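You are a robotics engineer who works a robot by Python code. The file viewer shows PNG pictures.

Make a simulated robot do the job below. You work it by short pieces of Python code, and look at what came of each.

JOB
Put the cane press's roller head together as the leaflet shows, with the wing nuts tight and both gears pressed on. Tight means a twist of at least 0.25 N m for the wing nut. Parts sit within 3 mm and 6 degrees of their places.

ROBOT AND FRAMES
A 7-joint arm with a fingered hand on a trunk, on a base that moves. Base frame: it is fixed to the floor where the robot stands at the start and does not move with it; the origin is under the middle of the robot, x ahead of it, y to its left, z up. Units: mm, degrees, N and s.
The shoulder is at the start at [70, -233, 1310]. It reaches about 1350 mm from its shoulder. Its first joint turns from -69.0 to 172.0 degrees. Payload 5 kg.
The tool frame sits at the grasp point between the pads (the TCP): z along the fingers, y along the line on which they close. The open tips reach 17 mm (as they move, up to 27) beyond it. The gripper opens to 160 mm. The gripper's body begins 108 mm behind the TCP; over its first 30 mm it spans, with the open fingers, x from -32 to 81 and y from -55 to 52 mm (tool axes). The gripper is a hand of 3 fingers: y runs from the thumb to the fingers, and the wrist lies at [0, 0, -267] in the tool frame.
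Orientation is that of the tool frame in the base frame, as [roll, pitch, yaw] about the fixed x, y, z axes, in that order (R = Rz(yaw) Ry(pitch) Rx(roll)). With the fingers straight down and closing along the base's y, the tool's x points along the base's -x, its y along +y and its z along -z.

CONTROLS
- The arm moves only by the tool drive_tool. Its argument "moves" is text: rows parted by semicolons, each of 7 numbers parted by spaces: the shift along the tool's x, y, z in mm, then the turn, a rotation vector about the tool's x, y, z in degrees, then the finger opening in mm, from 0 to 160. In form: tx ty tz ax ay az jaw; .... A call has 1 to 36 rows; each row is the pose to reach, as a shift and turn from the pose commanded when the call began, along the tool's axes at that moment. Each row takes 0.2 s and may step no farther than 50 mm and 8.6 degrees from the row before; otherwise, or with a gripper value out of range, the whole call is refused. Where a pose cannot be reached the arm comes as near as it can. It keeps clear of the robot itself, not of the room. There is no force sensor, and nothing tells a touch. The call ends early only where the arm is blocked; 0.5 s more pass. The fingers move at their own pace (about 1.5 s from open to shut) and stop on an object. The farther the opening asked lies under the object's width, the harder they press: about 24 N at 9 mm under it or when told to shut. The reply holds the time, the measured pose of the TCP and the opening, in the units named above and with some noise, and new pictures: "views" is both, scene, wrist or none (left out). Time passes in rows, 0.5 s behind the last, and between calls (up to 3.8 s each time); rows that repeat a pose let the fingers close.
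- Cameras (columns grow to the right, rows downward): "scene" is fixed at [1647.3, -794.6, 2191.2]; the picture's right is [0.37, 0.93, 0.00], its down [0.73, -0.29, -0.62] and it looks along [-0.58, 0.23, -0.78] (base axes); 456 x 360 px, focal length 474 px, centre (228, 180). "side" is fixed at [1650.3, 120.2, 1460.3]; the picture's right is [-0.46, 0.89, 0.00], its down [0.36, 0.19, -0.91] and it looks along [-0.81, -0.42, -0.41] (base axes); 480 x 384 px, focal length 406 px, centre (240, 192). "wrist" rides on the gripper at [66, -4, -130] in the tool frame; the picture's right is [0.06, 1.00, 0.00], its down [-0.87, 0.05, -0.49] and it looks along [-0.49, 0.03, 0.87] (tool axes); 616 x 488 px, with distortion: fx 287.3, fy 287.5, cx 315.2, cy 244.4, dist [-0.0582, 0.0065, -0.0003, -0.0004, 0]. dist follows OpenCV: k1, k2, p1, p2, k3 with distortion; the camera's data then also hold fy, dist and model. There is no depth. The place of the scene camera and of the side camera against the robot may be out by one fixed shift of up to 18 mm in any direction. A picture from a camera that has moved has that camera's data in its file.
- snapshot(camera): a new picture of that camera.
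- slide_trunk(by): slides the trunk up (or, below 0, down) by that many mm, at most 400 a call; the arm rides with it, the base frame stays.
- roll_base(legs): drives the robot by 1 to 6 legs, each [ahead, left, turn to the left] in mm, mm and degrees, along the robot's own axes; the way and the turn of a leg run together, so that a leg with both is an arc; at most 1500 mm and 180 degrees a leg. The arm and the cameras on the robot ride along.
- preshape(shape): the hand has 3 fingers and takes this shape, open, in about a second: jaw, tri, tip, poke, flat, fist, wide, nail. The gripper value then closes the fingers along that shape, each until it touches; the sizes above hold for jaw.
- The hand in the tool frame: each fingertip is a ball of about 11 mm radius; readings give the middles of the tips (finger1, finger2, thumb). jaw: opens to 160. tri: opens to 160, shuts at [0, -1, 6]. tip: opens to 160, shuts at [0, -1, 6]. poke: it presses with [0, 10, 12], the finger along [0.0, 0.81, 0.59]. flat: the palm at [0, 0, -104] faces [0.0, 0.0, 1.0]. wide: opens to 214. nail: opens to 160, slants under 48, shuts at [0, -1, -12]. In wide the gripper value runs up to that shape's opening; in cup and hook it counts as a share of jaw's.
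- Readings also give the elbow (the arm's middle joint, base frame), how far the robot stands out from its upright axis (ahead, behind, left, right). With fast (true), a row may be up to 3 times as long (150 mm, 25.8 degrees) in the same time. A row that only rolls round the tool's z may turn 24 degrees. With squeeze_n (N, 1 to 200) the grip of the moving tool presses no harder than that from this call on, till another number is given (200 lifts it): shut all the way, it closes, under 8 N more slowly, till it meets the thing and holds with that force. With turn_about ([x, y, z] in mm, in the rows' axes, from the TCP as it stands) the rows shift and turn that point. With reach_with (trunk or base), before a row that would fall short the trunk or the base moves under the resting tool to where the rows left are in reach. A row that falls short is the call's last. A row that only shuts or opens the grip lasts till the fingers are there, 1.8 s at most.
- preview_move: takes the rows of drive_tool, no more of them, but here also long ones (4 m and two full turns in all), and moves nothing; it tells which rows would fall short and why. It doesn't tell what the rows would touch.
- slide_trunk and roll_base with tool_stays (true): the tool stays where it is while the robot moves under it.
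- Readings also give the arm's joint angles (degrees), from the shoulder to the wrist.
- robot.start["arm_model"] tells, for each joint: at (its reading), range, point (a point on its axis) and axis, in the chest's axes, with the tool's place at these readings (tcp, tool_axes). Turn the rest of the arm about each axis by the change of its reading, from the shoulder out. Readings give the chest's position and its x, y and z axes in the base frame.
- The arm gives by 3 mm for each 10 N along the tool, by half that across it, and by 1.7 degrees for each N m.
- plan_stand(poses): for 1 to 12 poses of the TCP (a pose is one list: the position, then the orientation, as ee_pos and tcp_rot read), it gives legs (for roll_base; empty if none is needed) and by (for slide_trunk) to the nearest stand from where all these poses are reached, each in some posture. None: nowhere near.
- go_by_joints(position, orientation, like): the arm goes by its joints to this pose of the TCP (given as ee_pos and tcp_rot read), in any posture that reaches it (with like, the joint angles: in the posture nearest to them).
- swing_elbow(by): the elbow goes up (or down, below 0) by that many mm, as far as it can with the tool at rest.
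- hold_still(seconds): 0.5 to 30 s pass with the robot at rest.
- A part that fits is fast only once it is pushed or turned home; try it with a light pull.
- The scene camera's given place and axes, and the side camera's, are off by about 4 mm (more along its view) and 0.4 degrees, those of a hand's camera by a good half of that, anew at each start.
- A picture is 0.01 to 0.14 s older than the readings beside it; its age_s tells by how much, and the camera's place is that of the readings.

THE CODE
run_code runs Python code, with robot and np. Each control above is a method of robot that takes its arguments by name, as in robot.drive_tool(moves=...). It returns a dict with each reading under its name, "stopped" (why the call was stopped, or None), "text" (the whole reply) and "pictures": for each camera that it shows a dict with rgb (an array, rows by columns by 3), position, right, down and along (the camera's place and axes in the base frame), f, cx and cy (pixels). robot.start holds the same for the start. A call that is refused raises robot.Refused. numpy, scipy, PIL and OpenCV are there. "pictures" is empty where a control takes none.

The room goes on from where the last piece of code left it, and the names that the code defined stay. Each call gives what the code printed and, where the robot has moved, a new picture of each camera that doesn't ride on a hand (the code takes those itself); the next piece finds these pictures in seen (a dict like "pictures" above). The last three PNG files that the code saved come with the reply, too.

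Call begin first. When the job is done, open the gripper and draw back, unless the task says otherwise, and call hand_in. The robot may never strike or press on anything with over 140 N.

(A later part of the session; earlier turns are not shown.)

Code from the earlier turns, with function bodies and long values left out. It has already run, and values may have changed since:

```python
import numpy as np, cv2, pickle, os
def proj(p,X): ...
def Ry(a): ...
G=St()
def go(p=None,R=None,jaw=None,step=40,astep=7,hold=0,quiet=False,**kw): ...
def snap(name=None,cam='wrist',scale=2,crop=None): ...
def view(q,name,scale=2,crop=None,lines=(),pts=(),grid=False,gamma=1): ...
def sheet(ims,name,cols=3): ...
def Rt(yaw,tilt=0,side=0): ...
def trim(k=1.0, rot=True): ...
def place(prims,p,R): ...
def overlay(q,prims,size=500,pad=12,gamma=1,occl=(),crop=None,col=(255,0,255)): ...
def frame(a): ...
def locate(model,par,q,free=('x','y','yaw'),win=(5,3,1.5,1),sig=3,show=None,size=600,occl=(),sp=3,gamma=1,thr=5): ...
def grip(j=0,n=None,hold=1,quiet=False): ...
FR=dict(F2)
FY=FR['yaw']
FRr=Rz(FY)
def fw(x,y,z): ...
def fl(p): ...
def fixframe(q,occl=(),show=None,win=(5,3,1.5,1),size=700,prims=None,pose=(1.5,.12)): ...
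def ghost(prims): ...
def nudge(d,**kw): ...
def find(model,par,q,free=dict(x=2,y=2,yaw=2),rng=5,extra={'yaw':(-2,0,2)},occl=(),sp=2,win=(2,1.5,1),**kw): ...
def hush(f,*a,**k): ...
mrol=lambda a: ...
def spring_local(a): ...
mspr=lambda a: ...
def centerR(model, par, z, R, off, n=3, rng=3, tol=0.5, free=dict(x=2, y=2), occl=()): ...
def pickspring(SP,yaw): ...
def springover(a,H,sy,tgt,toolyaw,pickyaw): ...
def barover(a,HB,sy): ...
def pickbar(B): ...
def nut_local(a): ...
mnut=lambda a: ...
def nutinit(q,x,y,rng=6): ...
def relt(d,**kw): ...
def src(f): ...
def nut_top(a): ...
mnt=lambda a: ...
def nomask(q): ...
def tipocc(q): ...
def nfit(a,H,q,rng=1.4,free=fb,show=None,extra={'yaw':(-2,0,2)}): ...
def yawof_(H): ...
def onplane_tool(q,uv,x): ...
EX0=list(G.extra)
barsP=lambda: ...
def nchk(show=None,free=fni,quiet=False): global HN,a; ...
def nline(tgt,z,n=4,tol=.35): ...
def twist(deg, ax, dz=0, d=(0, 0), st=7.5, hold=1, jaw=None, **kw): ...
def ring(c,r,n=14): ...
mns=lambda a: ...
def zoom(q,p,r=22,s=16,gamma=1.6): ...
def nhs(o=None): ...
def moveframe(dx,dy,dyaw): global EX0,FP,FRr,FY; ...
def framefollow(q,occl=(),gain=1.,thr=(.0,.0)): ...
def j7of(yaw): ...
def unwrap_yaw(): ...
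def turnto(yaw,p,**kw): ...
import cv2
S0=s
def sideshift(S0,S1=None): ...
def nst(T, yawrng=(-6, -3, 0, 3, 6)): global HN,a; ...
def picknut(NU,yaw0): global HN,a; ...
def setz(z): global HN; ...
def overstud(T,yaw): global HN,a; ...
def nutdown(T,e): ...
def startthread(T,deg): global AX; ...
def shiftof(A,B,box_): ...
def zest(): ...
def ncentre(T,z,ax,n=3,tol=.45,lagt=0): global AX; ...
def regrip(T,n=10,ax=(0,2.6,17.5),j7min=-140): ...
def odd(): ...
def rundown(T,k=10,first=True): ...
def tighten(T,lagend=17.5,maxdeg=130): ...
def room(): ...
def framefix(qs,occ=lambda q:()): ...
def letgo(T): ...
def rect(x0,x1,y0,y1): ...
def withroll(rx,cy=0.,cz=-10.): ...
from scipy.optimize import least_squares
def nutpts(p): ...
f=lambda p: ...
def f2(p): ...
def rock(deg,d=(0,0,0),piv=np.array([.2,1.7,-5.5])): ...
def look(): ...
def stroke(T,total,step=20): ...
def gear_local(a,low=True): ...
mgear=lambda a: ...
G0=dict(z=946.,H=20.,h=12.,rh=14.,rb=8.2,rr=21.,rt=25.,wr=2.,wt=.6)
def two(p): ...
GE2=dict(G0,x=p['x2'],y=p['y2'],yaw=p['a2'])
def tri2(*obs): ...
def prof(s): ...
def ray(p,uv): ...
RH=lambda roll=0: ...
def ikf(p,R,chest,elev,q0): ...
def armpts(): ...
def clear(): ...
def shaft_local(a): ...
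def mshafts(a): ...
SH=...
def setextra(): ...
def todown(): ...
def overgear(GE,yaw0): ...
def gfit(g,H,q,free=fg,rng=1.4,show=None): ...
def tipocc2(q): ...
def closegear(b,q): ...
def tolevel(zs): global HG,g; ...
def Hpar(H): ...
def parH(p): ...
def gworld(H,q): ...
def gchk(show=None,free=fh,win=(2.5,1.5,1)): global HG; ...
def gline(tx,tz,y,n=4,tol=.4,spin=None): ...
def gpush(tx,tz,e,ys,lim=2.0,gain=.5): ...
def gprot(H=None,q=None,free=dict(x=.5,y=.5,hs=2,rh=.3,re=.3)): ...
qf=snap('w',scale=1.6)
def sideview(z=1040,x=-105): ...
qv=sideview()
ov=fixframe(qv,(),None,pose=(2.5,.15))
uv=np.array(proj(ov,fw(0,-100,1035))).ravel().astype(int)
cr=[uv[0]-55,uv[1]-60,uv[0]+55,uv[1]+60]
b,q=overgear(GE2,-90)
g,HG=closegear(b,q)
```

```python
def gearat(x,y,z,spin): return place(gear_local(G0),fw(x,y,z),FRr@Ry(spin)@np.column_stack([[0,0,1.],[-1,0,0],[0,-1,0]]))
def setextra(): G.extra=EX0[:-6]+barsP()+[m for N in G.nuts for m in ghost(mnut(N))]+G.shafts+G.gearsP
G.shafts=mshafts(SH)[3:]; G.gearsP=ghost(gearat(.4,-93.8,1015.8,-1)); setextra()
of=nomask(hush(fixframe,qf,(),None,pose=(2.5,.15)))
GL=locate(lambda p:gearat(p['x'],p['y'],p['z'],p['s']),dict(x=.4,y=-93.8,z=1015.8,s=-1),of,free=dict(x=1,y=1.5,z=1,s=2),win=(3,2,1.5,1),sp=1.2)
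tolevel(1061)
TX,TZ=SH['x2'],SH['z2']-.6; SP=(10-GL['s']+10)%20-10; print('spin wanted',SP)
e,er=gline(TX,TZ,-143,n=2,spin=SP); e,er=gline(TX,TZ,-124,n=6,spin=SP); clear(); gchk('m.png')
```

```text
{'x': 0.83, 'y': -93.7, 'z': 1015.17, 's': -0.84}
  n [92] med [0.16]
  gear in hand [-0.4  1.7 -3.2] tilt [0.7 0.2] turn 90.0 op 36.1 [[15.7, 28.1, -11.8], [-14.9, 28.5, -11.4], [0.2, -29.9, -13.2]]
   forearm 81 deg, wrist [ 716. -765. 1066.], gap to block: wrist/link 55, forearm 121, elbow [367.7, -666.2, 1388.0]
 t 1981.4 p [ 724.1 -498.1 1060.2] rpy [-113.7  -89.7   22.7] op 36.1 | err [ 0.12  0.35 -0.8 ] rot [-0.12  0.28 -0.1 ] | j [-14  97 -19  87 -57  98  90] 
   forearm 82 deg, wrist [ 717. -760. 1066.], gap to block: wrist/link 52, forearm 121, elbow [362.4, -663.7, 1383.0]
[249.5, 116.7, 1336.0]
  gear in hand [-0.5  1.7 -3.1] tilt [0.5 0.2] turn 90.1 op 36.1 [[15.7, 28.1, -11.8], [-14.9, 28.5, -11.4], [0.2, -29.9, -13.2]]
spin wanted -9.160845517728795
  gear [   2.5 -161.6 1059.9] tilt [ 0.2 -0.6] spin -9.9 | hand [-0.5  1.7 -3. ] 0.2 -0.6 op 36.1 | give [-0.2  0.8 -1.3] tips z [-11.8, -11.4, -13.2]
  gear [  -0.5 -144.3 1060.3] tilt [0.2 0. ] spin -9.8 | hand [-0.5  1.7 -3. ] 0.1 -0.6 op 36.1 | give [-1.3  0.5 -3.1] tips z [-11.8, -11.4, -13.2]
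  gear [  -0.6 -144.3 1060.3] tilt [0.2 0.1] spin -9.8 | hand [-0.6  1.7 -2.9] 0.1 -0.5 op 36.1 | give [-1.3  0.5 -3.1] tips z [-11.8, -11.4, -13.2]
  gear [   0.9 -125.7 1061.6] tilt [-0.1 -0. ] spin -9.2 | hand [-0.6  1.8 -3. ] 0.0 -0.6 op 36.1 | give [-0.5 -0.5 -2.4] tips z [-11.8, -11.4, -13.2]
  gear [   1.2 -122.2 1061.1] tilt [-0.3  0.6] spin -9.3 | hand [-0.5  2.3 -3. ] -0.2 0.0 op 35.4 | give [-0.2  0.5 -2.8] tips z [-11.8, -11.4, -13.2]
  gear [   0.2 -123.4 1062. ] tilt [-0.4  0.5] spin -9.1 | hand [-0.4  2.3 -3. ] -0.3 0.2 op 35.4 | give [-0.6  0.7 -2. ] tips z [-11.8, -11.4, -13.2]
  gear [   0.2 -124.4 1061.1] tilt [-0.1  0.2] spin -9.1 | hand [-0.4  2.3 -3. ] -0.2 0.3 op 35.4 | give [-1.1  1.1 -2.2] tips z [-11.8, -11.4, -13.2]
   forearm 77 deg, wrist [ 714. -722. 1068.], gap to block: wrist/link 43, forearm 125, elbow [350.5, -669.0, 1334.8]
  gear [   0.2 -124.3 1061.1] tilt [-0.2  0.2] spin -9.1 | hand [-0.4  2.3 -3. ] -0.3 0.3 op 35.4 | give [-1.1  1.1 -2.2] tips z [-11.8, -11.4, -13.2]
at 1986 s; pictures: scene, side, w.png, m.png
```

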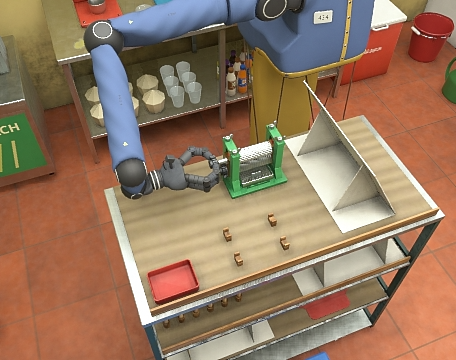

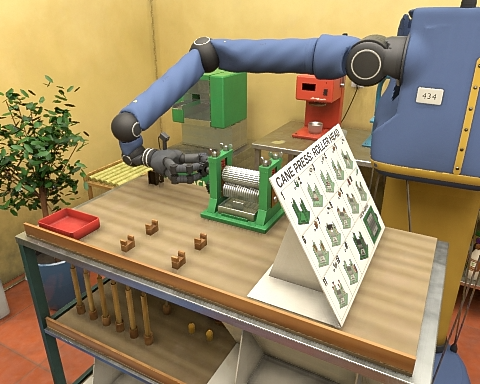

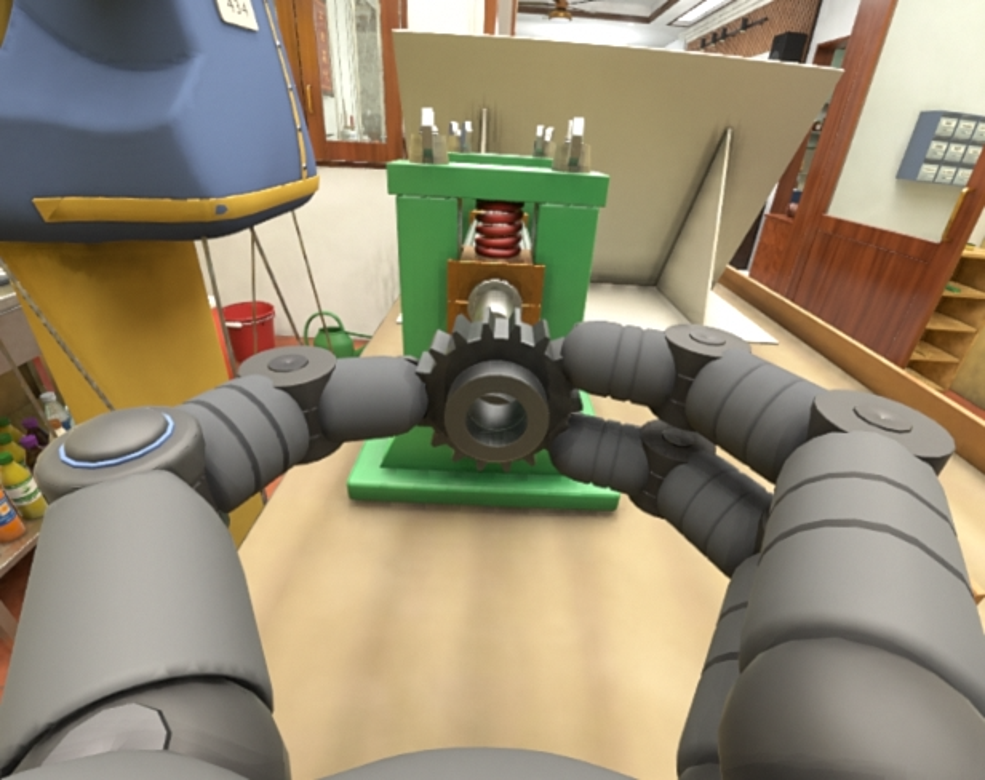

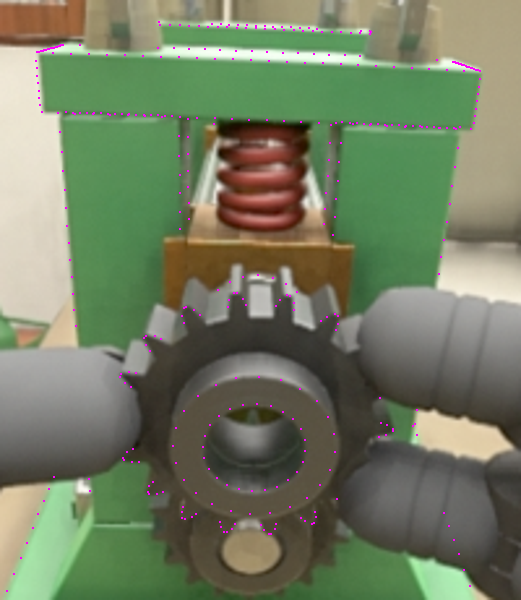

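```python
TX,TZ=.6,1061.0; grip(0,16,hold=2,quiet=True); e,er=gchk(); ims=[]
for k in range(20):
    nudge([.4*(TX-e[0]),1.7,.4*(TZ-e[2])],step=3,hold=1,quiet=True)
    e,er=gchk(True); ims.append(G.im.resize((348,400)))
    if np.abs(er).max()>3.5 or G.err[1]<-2.6 or HG[0][2]<-5: print('stop'); break
sheet(ims[-8:],'m.png',4); clear()
```

```text
gear [  -0.1 -124.1 1061. ] tilt [-0.2  0.4] spin -9.2 | hand [-0.7  2.2 -3. ] -0.3 0.5 op 35.2 | give [-1.1  1.4 -2. ] tips z [-11.8, -11.4, -13.5]
  gear [   0.7 -123.2 1061.4] tilt [-0.2  0.5] spin -9.2 | hand [-0.7  2.2 -2.9] -0.3 0.6 op 35.2 | give [-0.2  0.6 -1.3] tips z [-11.8, -11.4, -13.5]
  gear [   0.3 -121.5 1060.5] tilt [-0.2  0.8] spin -9.2 | hand [-0.8  2.2 -2.8] -0.3 0.8 op 35.2 | give [-0.2  0.1 -2.7] tips z [-11.8, -11.4, -13.5]
  gear [   0.4 -120.5 1060.9] tilt [-0.3  0.8] spin -9.1 | hand [-0.8  2.1 -2.8] -0.4 1.0 op 35.2 | give [-0.1 -0.5 -1.3] tips z [-11.8, -11.4, -13.5]
  gear [   1.2 -118.  1061.1] tilt [-0.3  0.8] spin -9.1 | hand [-0.8  2.1 -2.8] -0.4 0.9 op 35.2 | give [-0.1  0.3 -1.7] tips z [-11.8, -11.4, -13.5]
  gear [   1.4 -116.4 1060.5] tilt [-0.4  0.9] spin -9.5 | hand [-0.8  2.1 -2.9] -0.6 1.1 op 35.2 | give [-0.1  0.3 -2.3] tips z [-11.8, -11.4, -13.5]
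  gear [   2.1 -115.4 1060.2] tilt [-0.3  1. ] spin 9.6 | hand [-0.8  2.  -2.9] -0.4 1.1 op 35.2 | give [ 1.5 -1.  -3.3] tips z [-11.8, -11.4, -13.5]
  gear [  -1.5 -111.2 1060.5] tilt [0.2 1.2] spin -9.0 | hand [-0.6  2.4 -2.7] 0.2 1.4 op 35.1 | give [-1.1  1.8 -3. ] tips z [-10.9, -11.4, -13.5]
  gear [  -0.7 -109.9 1060.9] tilt [0.  1.1] spin -9.4 | hand [-0.7  2.3 -2.8] -0.0 1.3 op 35.1 | give [-1.7  1.8 -2.6] tips z [-12.1, -11.4, -13.5]
  gear [  -0.9 -107.8 1060.8] tilt [-0.1  0.9] spin -9.4 | hand [-0.7  2.1 -2.8] -0.2 1.0 op 34.9 | give [-2.4  2.3 -2.1] tips z [-12.1, -11.4, -13.5]
  gear [   0.1 -106.5 1060.9] tilt [-0.2  0.9] spin -9.5 | hand [-0.8  1.9 -2.9] -0.2 1.0 op 34.9 | give [-1.6  1.8 -3.3] tips z [-12.1, -11.4, -13.5]
  gear [   0.6 -105.4 1061. ] tilt [-0.2  0.8] spin -9.5 | hand [-0.8  1.9 -2.9] -0.2 1.1 op 34.9 | give [-1.8  0.8 -3. ] tips z [-12.1, -11.4, -13.5]
  gear [   0.9 -102.9 1060.8] tilt [-0.2  0.8] spin -9.4 | hand [-0.8  1.8 -2.9] -0.2 1.0 op 35.1 | give [-2.1  1.9 -3.7] tips z [-12.1, -11.4, -13.5]
  gear [   0.3 -102.2 1060.9] tilt [-0.2  0.7] spin -9.5 | hand [-0.8  1.9 -2.8] -0.3 1.0 op 35.1 | give [-1.7  1.4 -2.3] tips z [-12.1, -11.4, -13.5]
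  gear [   0.3 -100.3 1060.8] tilt [-0.2  0.8] spin -9.5 | hand [-0.9  1.9 -2.9] -0.3 1.0 op 35.1 | give [-1.6  0.9 -3.1] tips z [-12.1, -11.4, -13.5]
  gear [  -0.5  -97.3 1060.8] tilt [-0.2  0.6] spin -9.6 | hand [-0.9  2.  -2.8] -0.2 0.8 op 35.0 | give [-1.9  2.2 -3.6] tips z [-12.1, -11.4, -13.5]
  gear [   0.2  -96.2 1060.8] tilt [-0.1  0.7] spin -9.6 | hand [-0.9  1.9 -2.9] -0.2 0.8 op 35.2 | give [-2.8  1.5 -2.7] tips z [-12.1, -11.4, -13.5]
  gear [   0.7  -94.5 1061. ] tilt [-0.3  0.6] spin -9.6 | hand [-0.9  1.9 -3. ] -0.3 0.9 op 35.0 | give [-2.2  1.9 -3.5] tips z [-12.1, -11.4, -13.3]
  gear [   0.8  -93.7 1060.7] tilt [-0.3  0.3] spin -9.6 | hand [-0.8  1.7 -3.1] -0.3 0.6 op 35.2 | give [-2.1  0.9 -4.1] tips z [-12.1, -11.4, -13.3]
  gear [   0.6  -93.4 1060.5] tilt [-0.3  0. ] spin -9.7 | hand [-0.9  1.7 -3.3] -0.4 0.5 op 35.2 | give [-2.4 -0.4 -4.2] tips z [-12.1, -11.4, -13.3]
  gear [   0.5  -93.4 1060.3] tilt [-0.3 -0.1] spin -9.8 | hand [-1.   1.5 -3.5] -0.4 0.4 op 35.8 | give [-1.3 -1.4 -4.2] tips z [-12.1, -11.4, -13.3]
   forearm 82 deg, wrist [ 715. -690. 1066.], gap to block: wrist/link 42, forearm 117, elbow [296.4, -665.6, 1257.7]
at 2000 s; pictures: scene, side, m.png
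```

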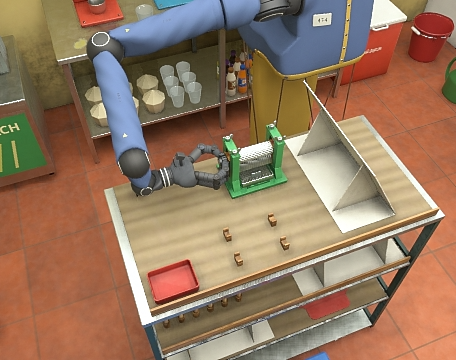

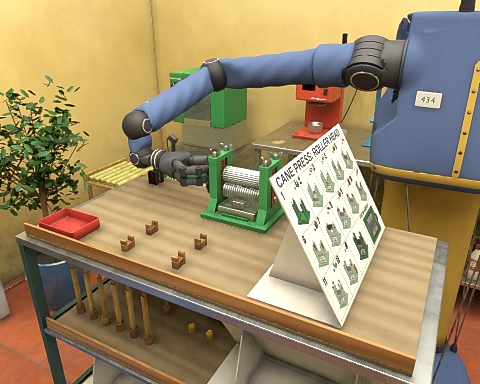

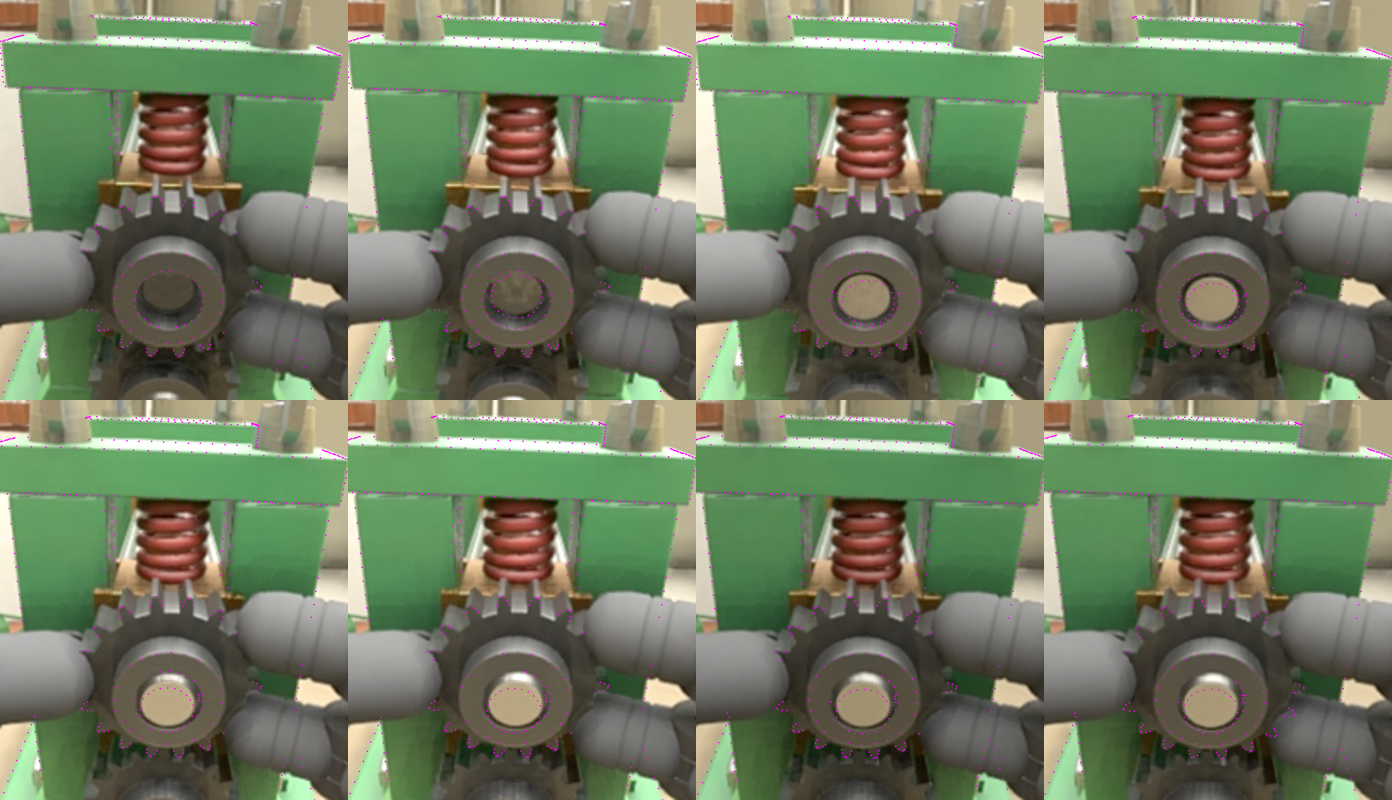

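```python
grip(0,200,hold=2,quiet=True); ims=[]; log=[]
def gstep(dy,tx=None,tz=None):
    global e,er
    nudge([.25*(TX-e[0]),dy,0],step=1.5,hold=2,quiet=True); e,er=gchk(); log.append((G.err[1],e[1])); 
    ims.append(zoom(G.q,G.q['P']+G.q['R']@(HG[0]+[0,0,-20]),r=42,s=4,gamma=.75))
for k in range(5):
    gstep(1.6)
    if G.err[1]<-5.6 or HG[0][2]<-5.6: break
print('pull'); gstep(-4); gstep(-3)
for k in range(7):
    gstep(-1.6)
    if G.err[1]>5: break
sheet(ims[-12:],'m.png',4)
```

```text
gear [   0.9  -93.4 1060.3] tilt [-0.5  0.1] spin -9.7 | hand [-1.1  1.3 -4. ] -0.6 0.8 op 36.3 | give [-1.2 -2.2 -3.8] tips z [-13.2, -13.3, -14.2]
  gear [   0.8  -93.2 1060.2] tilt [-0.6  0. ] spin -9.7 | hand [-1.2  1.  -4.5] -0.7 0.9 op 36.5 | give [-1.1 -2.7 -3.5] tips z [-13.2, -13.1, -14.2]
  gear [   0.8  -93.1 1060.3] tilt [-0.5  0.2] spin -9.7 | hand [-1.1  1.1 -4.8] -0.6 1.1 op 36.6 | give [-1.2 -4.1 -3.4] tips z [-13.2, -13.3, -14.2]
  gear [  -0.2  -92.  1060. ] tilt [-1.4  0.2] spin 9.2 | hand [-1.8  1.1 -5.3] -1.5 0.9 op 37.3 | give [-1.7 -5.4 -3.6] tips z [-13.2, -14.3, -15.4]
  gear [   0.1  -91.9 1059.6] tilt [-2.3 -0.3] spin 9.3 | hand [-2.3  1.2 -5.8] -2.5 0.3 op 37.6 | give [-1.5 -6.7 -3.5] tips z [-13.2, -14.3, -15.4]
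pull
  gear [   0.8  -93.  1060.5] tilt [-1.   0.1] spin -9.4 | hand [-2.   1.5 -6.2] -1.3 0.6 op 37.2 | give [-1.7 -2.1 -2.9] tips z [-13.2, -14.3, -15.4]
  gear [   0.8  -93.6 1060.6] tilt [-0.5  0.3] spin -9.4 | hand [-1.4  1.5 -6. ] -0.6 0.7 op 35.9 | give [-1.  -0.6 -3.6] tips z [-13.2, -14.3, -15.5]
  gear [   0.8  -94.  1061.1] tilt [-0.3  0.3] spin -9.3 | hand [-1.2  1.9 -5.8] -0.4 0.5 op 35.4 | give [-2.1  0.5 -3.6] tips z [-12.4, -13.1, -13.5]
  gear [   0.7  -93.7 1061.1] tilt [-0.2  0.2] spin -9.4 | hand [-1.2  1.7 -5.6] -0.4 0.4 op 35.3 | give [-1.8  2.1 -2.8] tips z [-12.4, -12.7, -13.5]
  gear [   0.8  -94.1 1061. ] tilt [-0.1  0.1] spin -9.3 | hand [-1.2  1.9 -5.2] -0.2 0.3 op 34.8 | give [-1.9  2.8 -2.9] tips z [-12.4, -12.7, -13.5]
  gear [   0.8  -95.8 1061.2] tilt [-0.2  0.2] spin -9.3 | hand [-1.3  1.9 -5. ] -0.4 0.4 op 34.7 | give [-2.3  2.5 -2.9] tips z [-12.4, -12.7, -13.5]
  gear [   0.7  -96.7 1061.3] tilt [-0.4  0.1] spin -9.4 | hand [-1.4  1.9 -4.8] -0.6 0.4 op 34.5 | give [-1.4  3.5 -2.6] tips z [-12.4, -12.6, -13.5]
  gear [   0.6  -99.4 1061.2] tilt [-0.1  0.4] spin -9.2 | hand [-1.4  2.  -4.5] -0.3 0.7 op 34.1 | give [-2.3  1.8 -2.8] tips z [-12.4, -12.6, -13.5]
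  gear [   0.6 -101.3 1060.9] tilt [-0.2  0.6] spin -9.0 | hand [-1.4  2.  -4.4] -0.3 0.9 op 34.2 | give [-1.5  1.8 -2.7] tips z [-12.4, -12.6, -13.5]
at 2014 s; pictures: scene, side, m.png
```

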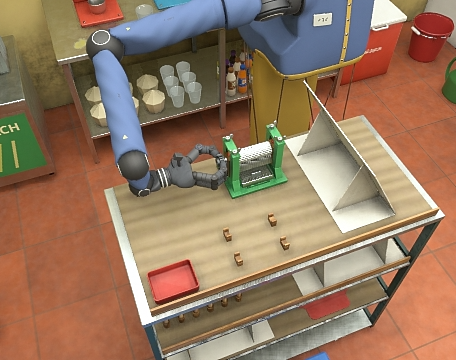

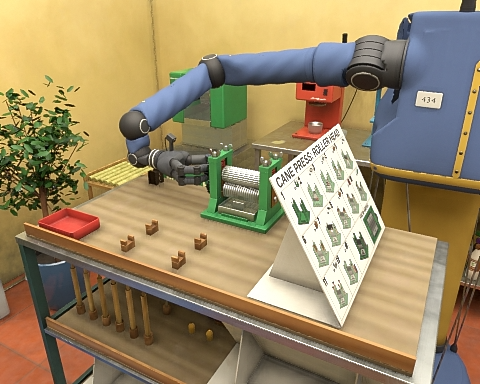

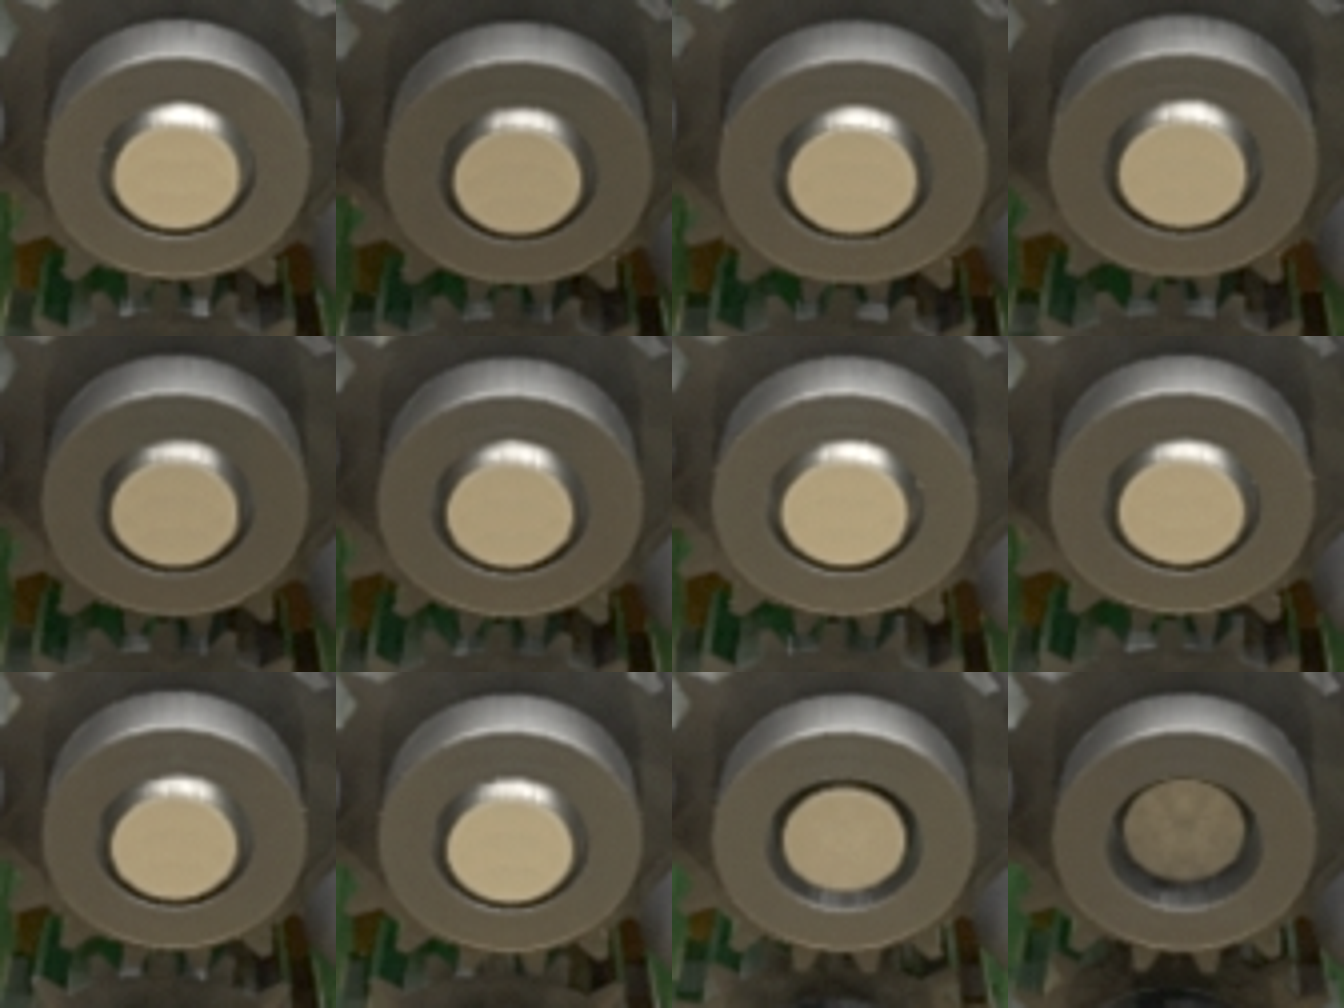

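```python
ims=[]; log=[]
for k in range(16):
    nudge([.3*(TX-e[0]),1.4,.3*(TZ-e[2]) if G.err[1]>0 else 0],step=1.5,hold=2,quiet=True); e,er=gchk(); ims.append(zoom(G.q,G.q['P']+G.q['R']@(HG[0]+[0,0,-20]),r=42,s=4,gamma=.75))
    if G.err[1]<-5.6 or HG[0][2]<-6.6: break
sheet(ims[:12],'m.png',4)
```

```text
gear [   1.1 -101.2 1060.6] tilt [-0.7  0.5] spin -9.0 | hand [-1.4  1.9 -4.5] -0.8 0.7 op 34.4 | give [-0.9  0.6 -3.5] tips z [-12.4, -13.0, -13.5]
  gear [   1.1 -100.5 1060.6] tilt [-0.7  0.2] spin -9.2 | hand [-1.6  1.8 -4.5] -0.7 0.5 op 34.7 | give [-0.9 -0.9 -3.5] tips z [-12.4, -13.0, -13.5]
  gear [   1.2  -98.8 1060.4] tilt [-0.8  0.3] spin -9.2 | hand [-1.6  1.7 -4.6] -0.9 0.4 op 34.7 | give [-1.1  0.8 -3.3] tips z [-12.4, -13.9, -13.5]
  gear [   1.1  -98.  1060.6] tilt [-0.6  0.1] spin -9.2 | hand [-1.7  1.8 -4.6] -0.7 0.3 op 34.8 | give [-0.8 -0.8 -3.1] tips z [-12.4, -12.0, -13.5]
  gear [   1.1  -96.2 1060.6] tilt [-0.5  0.2] spin -9.1 | hand [-1.7  1.8 -4.8] -0.7 0.4 op 34.9 | give [ 0.   0.3 -3.9] tips z [-12.4, -12.0, -13.5]
  gear [   1.1  -95.3 1060.7] tilt [-0.4  0.2] spin -9.0 | hand [-1.6  1.9 -4.9] -0.6 0.4 op 34.9 | give [-0.8 -0.2 -3.8] tips z [-12.4, -12.0, -13.5]
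  gear [   1.   -93.3 1060.7] tilt [-0.5  0.3] spin -9.1 | hand [-1.7  1.8 -5. ] -0.6 0.6 op 35.1 | give [ 0.3  0.8 -3.1] tips z [-12.4, -12.0, -13.5]
  gear [   0.7  -93.3 1060.8] tilt [-0.4  0.2] spin -9.1 | hand [-1.6  1.9 -5.2] -0.5 0.4 op 35.6 | give [ 0.4 -0.3 -3.2] tips z [-12.4, -12.8, -13.5]
  gear [   0.9  -93.3 1060.7] tilt [-0.4  0.3] spin -9.1 | hand [-1.6  1.9 -5.5] -0.5 0.6 op 35.7 | give [-0.6 -2.1 -2.9] tips z [-12.4, -12.8, -13.5]
  gear [   1.1  -93.2 1060.7] tilt [-0.3  0.3] spin -9.1 | hand [-1.6  1.7 -5.8] -0.5 0.6 op 35.4 | give [-0.9 -3.5 -2.4] tips z [-12.4, -12.8, -13.5]
  gear [   0.9  -93.  1060.6] tilt [-0.4  0.3] spin -9.1 | hand [-1.8  1.7 -6.1] -0.6 0.7 op 36.5 | give [ 0.1 -3.5 -3.6] tips z [-13.6, -13.5, -14.9]
  gear [   0.5  -93.  1060.8] tilt [-0.5  0.2] spin -9.0 | hand [-1.9  1.9 -6.6] -0.6 0.6 op 36.8 | give [-0.1 -5.  -2.9] tips z [-13.6, -13.6, -14.9]
  gear [   0.6  -93.  1060.6] tilt [-0.4  0.1] spin -9.2 | hand [-1.8  2.  -6.8] -0.5 0.6 op 37.0 | give [ 0.3 -5.9 -2.9] tips z [-13.6, -13.6, -14.9]
at 2024 s; pictures: scene, side, m.png
```

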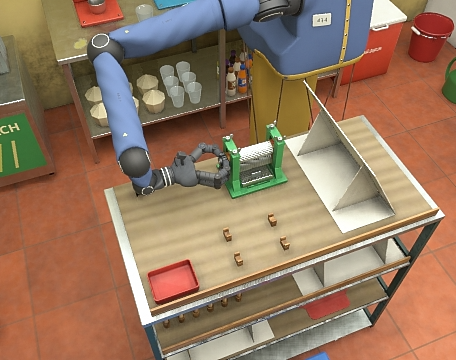

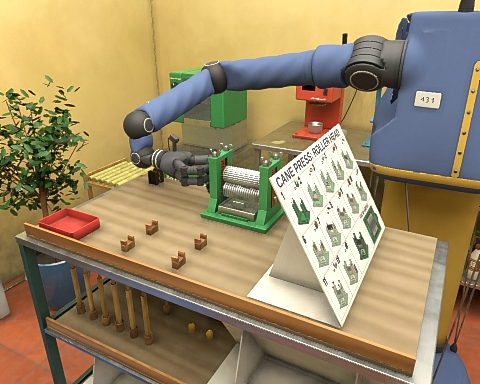

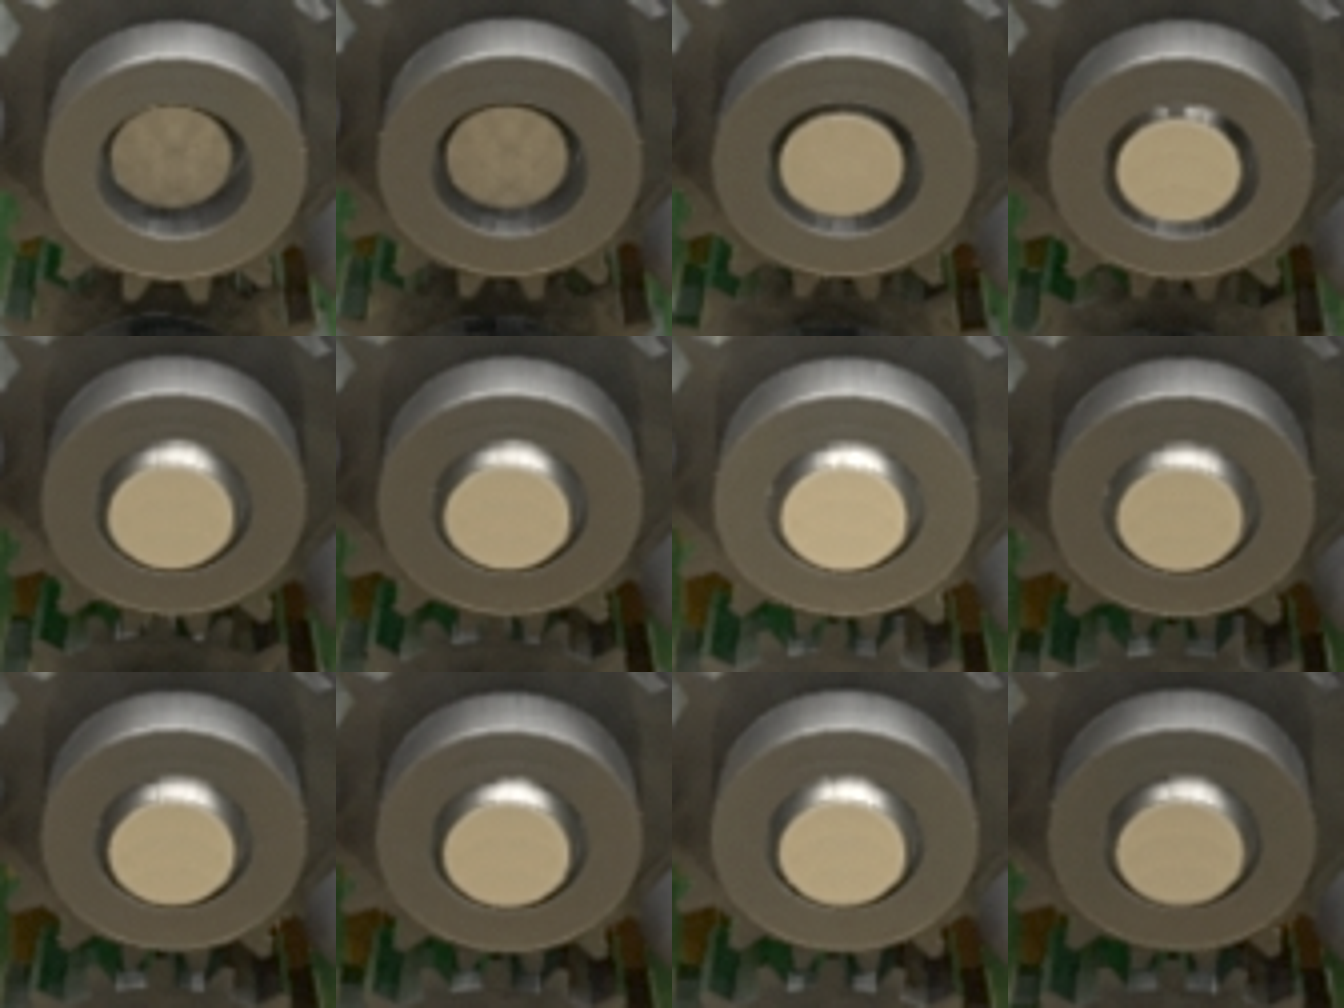

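```python
ims=[]; gstep(-3.5); gstep(-2.5)
for k in range(7):
    gstep(-1.0)
    if e[1]<-94.9: break
sheet(ims[-8:],'m.png',4)
```

```text
gear [   0.9  -93.2 1060.9] tilt [-0.3  0.1] spin -9.0 | hand [-1.6  1.9 -6.7] -0.4 0.6 op 36.4 | give [ 0.8 -3.1 -3.4] tips z [-13.6, -13.6, -14.9]
  gear [   0.7  -93.6 1061.2] tilt [-0.   0.2] spin -9.1 | hand [-1.3  2.  -6.3] -0.1 0.6 op 35.7 | give [ 0.7 -1.1 -3.2] tips z [-13.6, -13.0, -14.9]
  gear [   0.7  -94.  1061.3] tilt [0.1 0.2] spin -9.1 | hand [-1.3  2.  -6.1] -0.0 0.6 op 35.3 | give [ 0.7 -0.5 -3.2] tips z [-11.2, -13.0, -13.5]
  gear [   0.7  -94.  1061.3] tilt [0.1 0.2] spin -9.2 | hand [-1.3  2.1 -6. ] -0.0 0.6 op 35.4 | give [ 0.1 -0.1 -3.5] tips z [-11.2, -13.0, -13.5]
  gear [   0.9  -94.1 1061.2] tilt [0.1 0.4] spin -9.1 | hand [-1.3  2.1 -5.7] -0.0 0.6 op 35.2 | give [-0.4  0.9 -3.7] tips z [-11.2, -13.0, -13.5]
  gear [   0.8  -94.7 1061.2] tilt [0.2 0.5] spin -9.2 | hand [-1.4  2.1 -5.4] -0.0 0.7 op 35.0 | give [ 0.5  0.9 -3.2] tips z [-11.2, -13.0, -13.5]
  gear [   0.1  -95.2 1061.2] tilt [0.1 0.4] spin -9.3 | hand [-1.5  2.2 -5.2] -0.0 0.7 op 35.0 | give [-0.2  1.3 -3.4] tips z [-11.2, -13.0, -13.5]
at 2029 s; pictures: scene, side, m.png
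```

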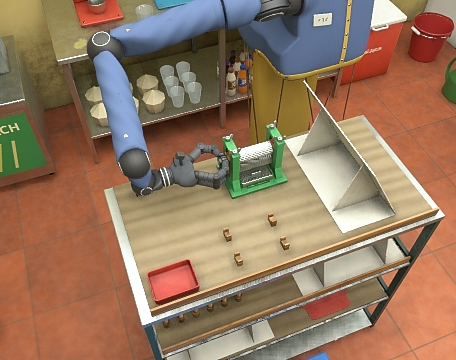

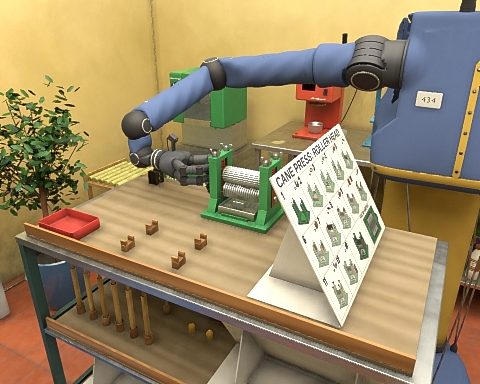

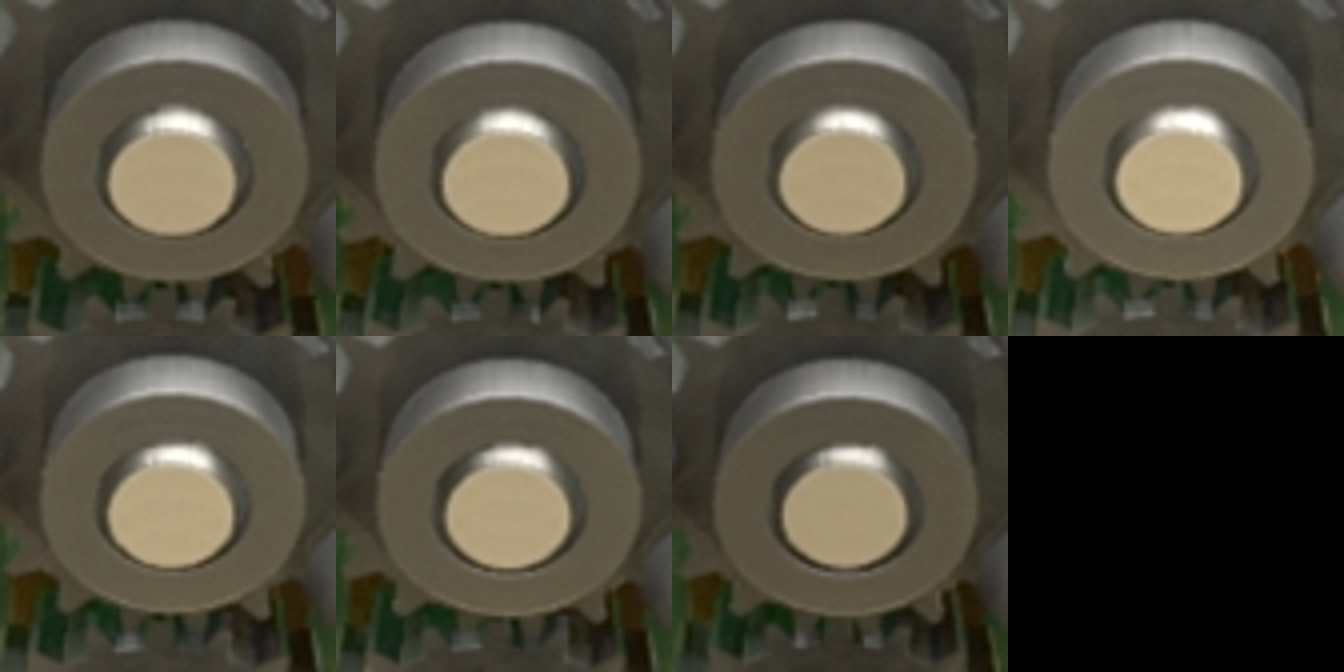

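```python
def tipoff(q=None,H=None):
    # the shaft's end face against the hub's face: (seen protrusion, sideways offset)
    q=G.q if q is None else q; H=HG if H is None else H
    c=q['P']+q['R']@(H[0]+H[1]@[0,0,G0['H']]); u=np.arange(-16,16,.1); X=c+u[None,:,None]*q['R'][:,1]-u[:,None,None]*q['R'][:,0]
    uv=np.array(proj(q,X.reshape(-1,3))).reshape(len(u),len(u),2).astype(np.float32); I=cv2.remap(q['rgb'].astype(np.float32),uv[...,0],uv[...,1],cv2.INTER_CUBIC).sum(2)
    def circ(r0,dr,angs,c0,sign):
        P=[]
        for t in np.radians(angs):
            rr=np.arange(r0-dr,r0+dr,.05); v=cv2.remap(I,((c0[0]+rr*np.cos(t)+16)*10).astype(np.float32)[None],((c0[1]+rr*np.sin(t)+16)*10).astype(np.float32)[None],cv2.INTER_LINEAR)[0]
            k=np.argmax(sign*np.gradient(v)); P.append(c0+rr[k]*np.array([np.cos(t),np.sin(t)]))
        P=np.array(P); s=least_squares(lambda p:np.linalg.norm(P-p[:2],axis=1)-p[2],[*c0,r0],loss='soft_l1',f_scale=.1); return s.x
    ct=np.array([0,1.])
    for i in range(3): t_=circ(6.7,1.6 if i==0 else .8,np.r_[-30:211:8],ct,-1); ct=t_[:2]
    h_=circ(14.1,.8,np.r_[0:181:6],np.zeros(2),-1)
    return (t_[1]-h_[1])/.6,t_[0]-h_[0],t_[2],h_[2]
def gstep(dy,dx=0,dz=0):
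    global e,er
    nudge([dx,dy,dz],step=1.5,hold=2,quiet=True); e,er=hush(gchk); t_=tipoff(); log.append((G.err[1],e[1],t_[0]))
    print(f"  cmd {fl(G.cp)[1]:.1f} gear {e.round(1)} tilt {er[[0,2]].round(1)} hand z {HG[0][2]:.1f} give {G.err.round(1)} | proud {t_[0]:.2f} side {t_[1]:.2f} ({t_[2]:.2f} {t_[3]:.2f})")
    ims.append(zoom(G.q,G.q['P']+G.q['R']@(HG[0]+[0,0,-20]),r=42,s=4,gamma=.75))
ims=[]; log=[]; print(np.round(tipoff(),2))
for k in range(10):
    gstep(-.8)
    if log[-1][2]<log[0][2]-2.5: break
sheet(ims[-12:],'m.png',4)
```

```text
[ 0.8  -0.01  6.61 14.02]
  cmd -91.6 gear [   0.1  -96.4 1061. ] tilt [0.  0.5] hand z -5.0 give [ 0.2  0.8 -3. ] | proud 0.66 side -0.04 (6.60 14.06)
  cmd -92.4 gear [   0.2  -97.5 1061. ] tilt [-0.1  0.6] hand z -4.9 give [-0.6  0.3 -3.2] | proud 0.29 side 0.02 (6.59 14.04)
  cmd -93.2 gear [   0.1  -97.6 1061. ] tilt [-0.1  0.6] hand z -4.8 give [-0.6  1.1 -3.2] | proud 0.29 side -0.03 (6.61 14.07)
  cmd -94.0 gear [   0.5  -97.6 1060.9] tilt [-0.1  0.6] hand z -4.7 give [-0.2  1.6 -3.3] | proud 0.18 side -0.04 (6.59 14.07)
  cmd -94.8 gear [   0.6  -99.  1060.8] tilt [-0.2  0.7] hand z -4.7 give [-0.1  1.3 -3.3] | proud -1.32 side -0.02 (6.53 14.10)
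  cmd -95.6 gear [   0.5 -100.4 1060.7] tilt [-0.3  0.6] hand z -4.6 give [-0.   0.6 -3.3] | proud 3.70 side 0.10 (6.59 14.06)
  cmd -96.4 gear [   0.5 -100.3 1060.7] tilt [-0.3  0.7] hand z -4.6 give [-0.   1.4 -3.2] | proud 3.20 side 0.12 (6.87 14.07)
  cmd -97.2 gear [   0.5 -101.6 1060.7] tilt [-0.3  0.6] hand z -4.5 give [-0.7  0.7 -3.2] | proud 4.19 side 0.00 (6.53 14.11)
  cmd -98.0 gear [   0.7 -102.1 1060.7] tilt [-0.3  0.7] hand z -4.5 give [-0.7  1.1 -3.3] | proud 3.57 side -0.05 (6.79 14.11)
  cmd -98.8 gear [   0.1 -103.5 1060.6] tilt [-0.6  0.7] hand z -4.5 give [-1.2  0.4 -2.9] | proud 3.99 side -0.12 (6.63 14.12)
at 2036 s; pictures: scene, side, m.png
```

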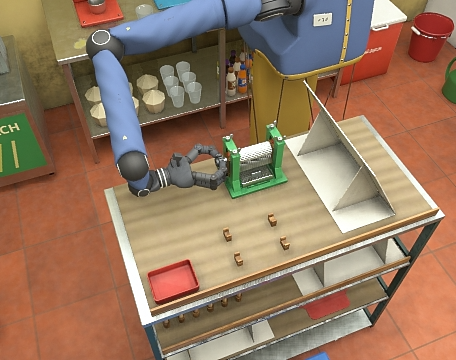

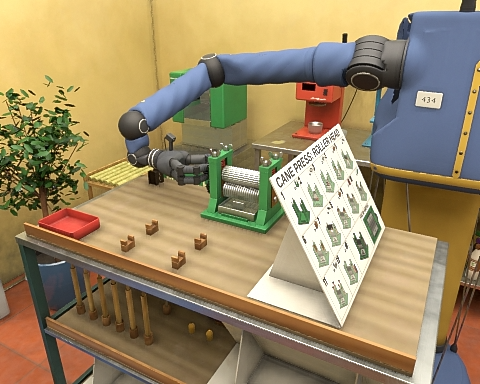

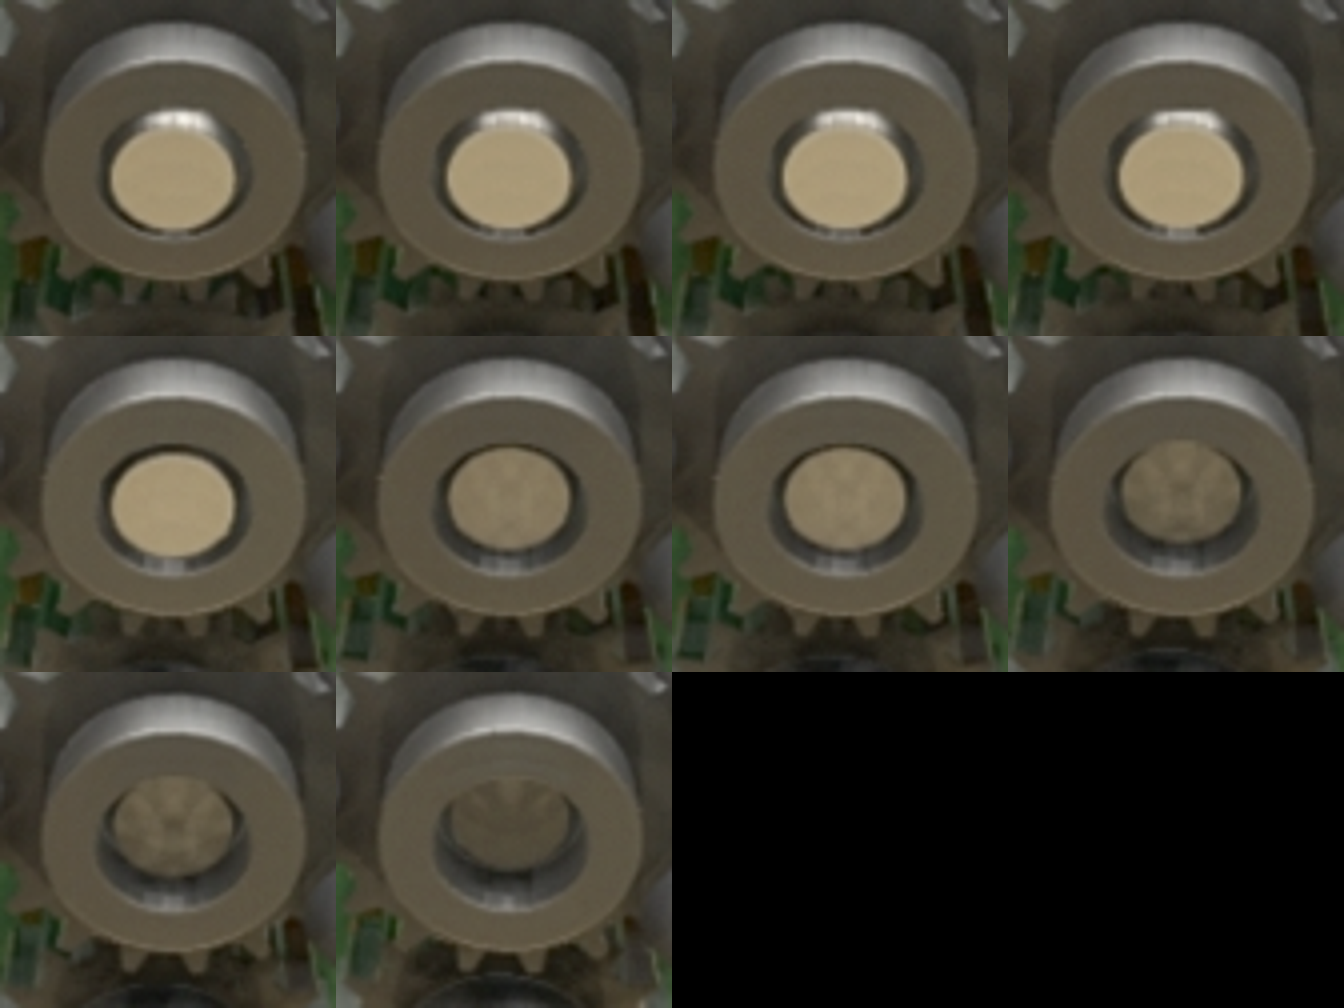

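```python
ims=[]; log=[]
for k in range(12):
    gstep(1.3,dx=.3*(TX-e[0]),dz=-.25 if k<3 else 0)
    if e[1]>-94 and G.err[1]<-1.5: break
S4=sideshift(S0); print('background',shiftof(S0,S4,(5,80,90,170)),'cradles',shiftof(S0,S4,(110,225,200,275)),'leaflet',shiftof(S0,S4,(290,180,370,290)))
sheet(ims[-8:],'m.png',4)
```

```text
cmd -97.5 gear [   0.2 -103.1 1060.6] tilt [-0.6  0.9] hand z -4.6 give [-1.2  0.  -3.3] | proud 3.93 side -0.36 (6.48 14.09)
  cmd -96.2 gear [   0.4 -102.2 1060.5] tilt [-0.7  0.8] hand z -4.6 give [-1.  -0.  -2.9] | proud 3.68 side -0.24 (6.74 14.11)
  cmd -94.9 gear [   0.6 -100.1 1060.5] tilt [-0.6  0.8] hand z -4.6 give [-0.6  0.1 -2.9] | proud 3.90 side 0.15 (6.49 14.08)
  cmd -93.6 gear [   0.9  -98.  1060.4] tilt [-0.6  1. ] hand z -4.7 give [-0.5  1.1 -3.1] | proud -1.17 side -0.28 (6.59 14.12)
  cmd -92.3 gear [   0.8  -96.7 1060.6] tilt [-0.4  0.9] hand z -4.9 give [-1.   1.3 -2.8] | proud 0.50 side -0.18 (6.67 14.09)
  cmd -91.0 gear [   0.8  -96.3 1060.4] tilt [-0.3  0.4] hand z -5.1 give [-0.3  0.8 -2.6] | proud 0.60 side -0.03 (6.71 14.02)
  cmd -89.7 gear [   0.7  -96.2 1060.3] tilt [-0.4  0.4] hand z -5.3 give [-0.2 -0.3 -2.7] | proud 0.87 side 0.02 (6.68 14.11)
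  cmd -88.4 gear [   0.8  -94.1 1060.4] tilt [-0.3  0.4] hand z -5.4 give [-0.4  0.8 -3.7] | proud 0.72 side 0.05 (6.65 14.02)
  cmd -87.1 gear [   0.7  -93.7 1060.4] tilt [-0.3  0.4] hand z -5.5 give [-0.3 -0.5 -3.2] | proud 0.53 side 0.08 (6.69 14.03)
  cmd -85.8 gear [   0.7  -93.6 1060.4] tilt [-0.3  0.6] hand z -5.7 give [-0.3 -1.6 -3.3] | proud 0.78 side 0.06 (6.68 14.10)
[('L', [0.9599999785423279, -0.1899999976158142], 0.989), ('M', [0.7699999809265137, -0.2199999988079071], 0.995), ('topL', [0.8999999761581421, 0.09000000357627869], 0.969), ('ref', [0.949999988079071, -0.27000001072883606], 0.982)]
background [-0.  0.] cradles [ 0.95 -0.27] leaflet [ 0.9  -0.28]
at 2043 s; pictures: scene, side, m.png
```

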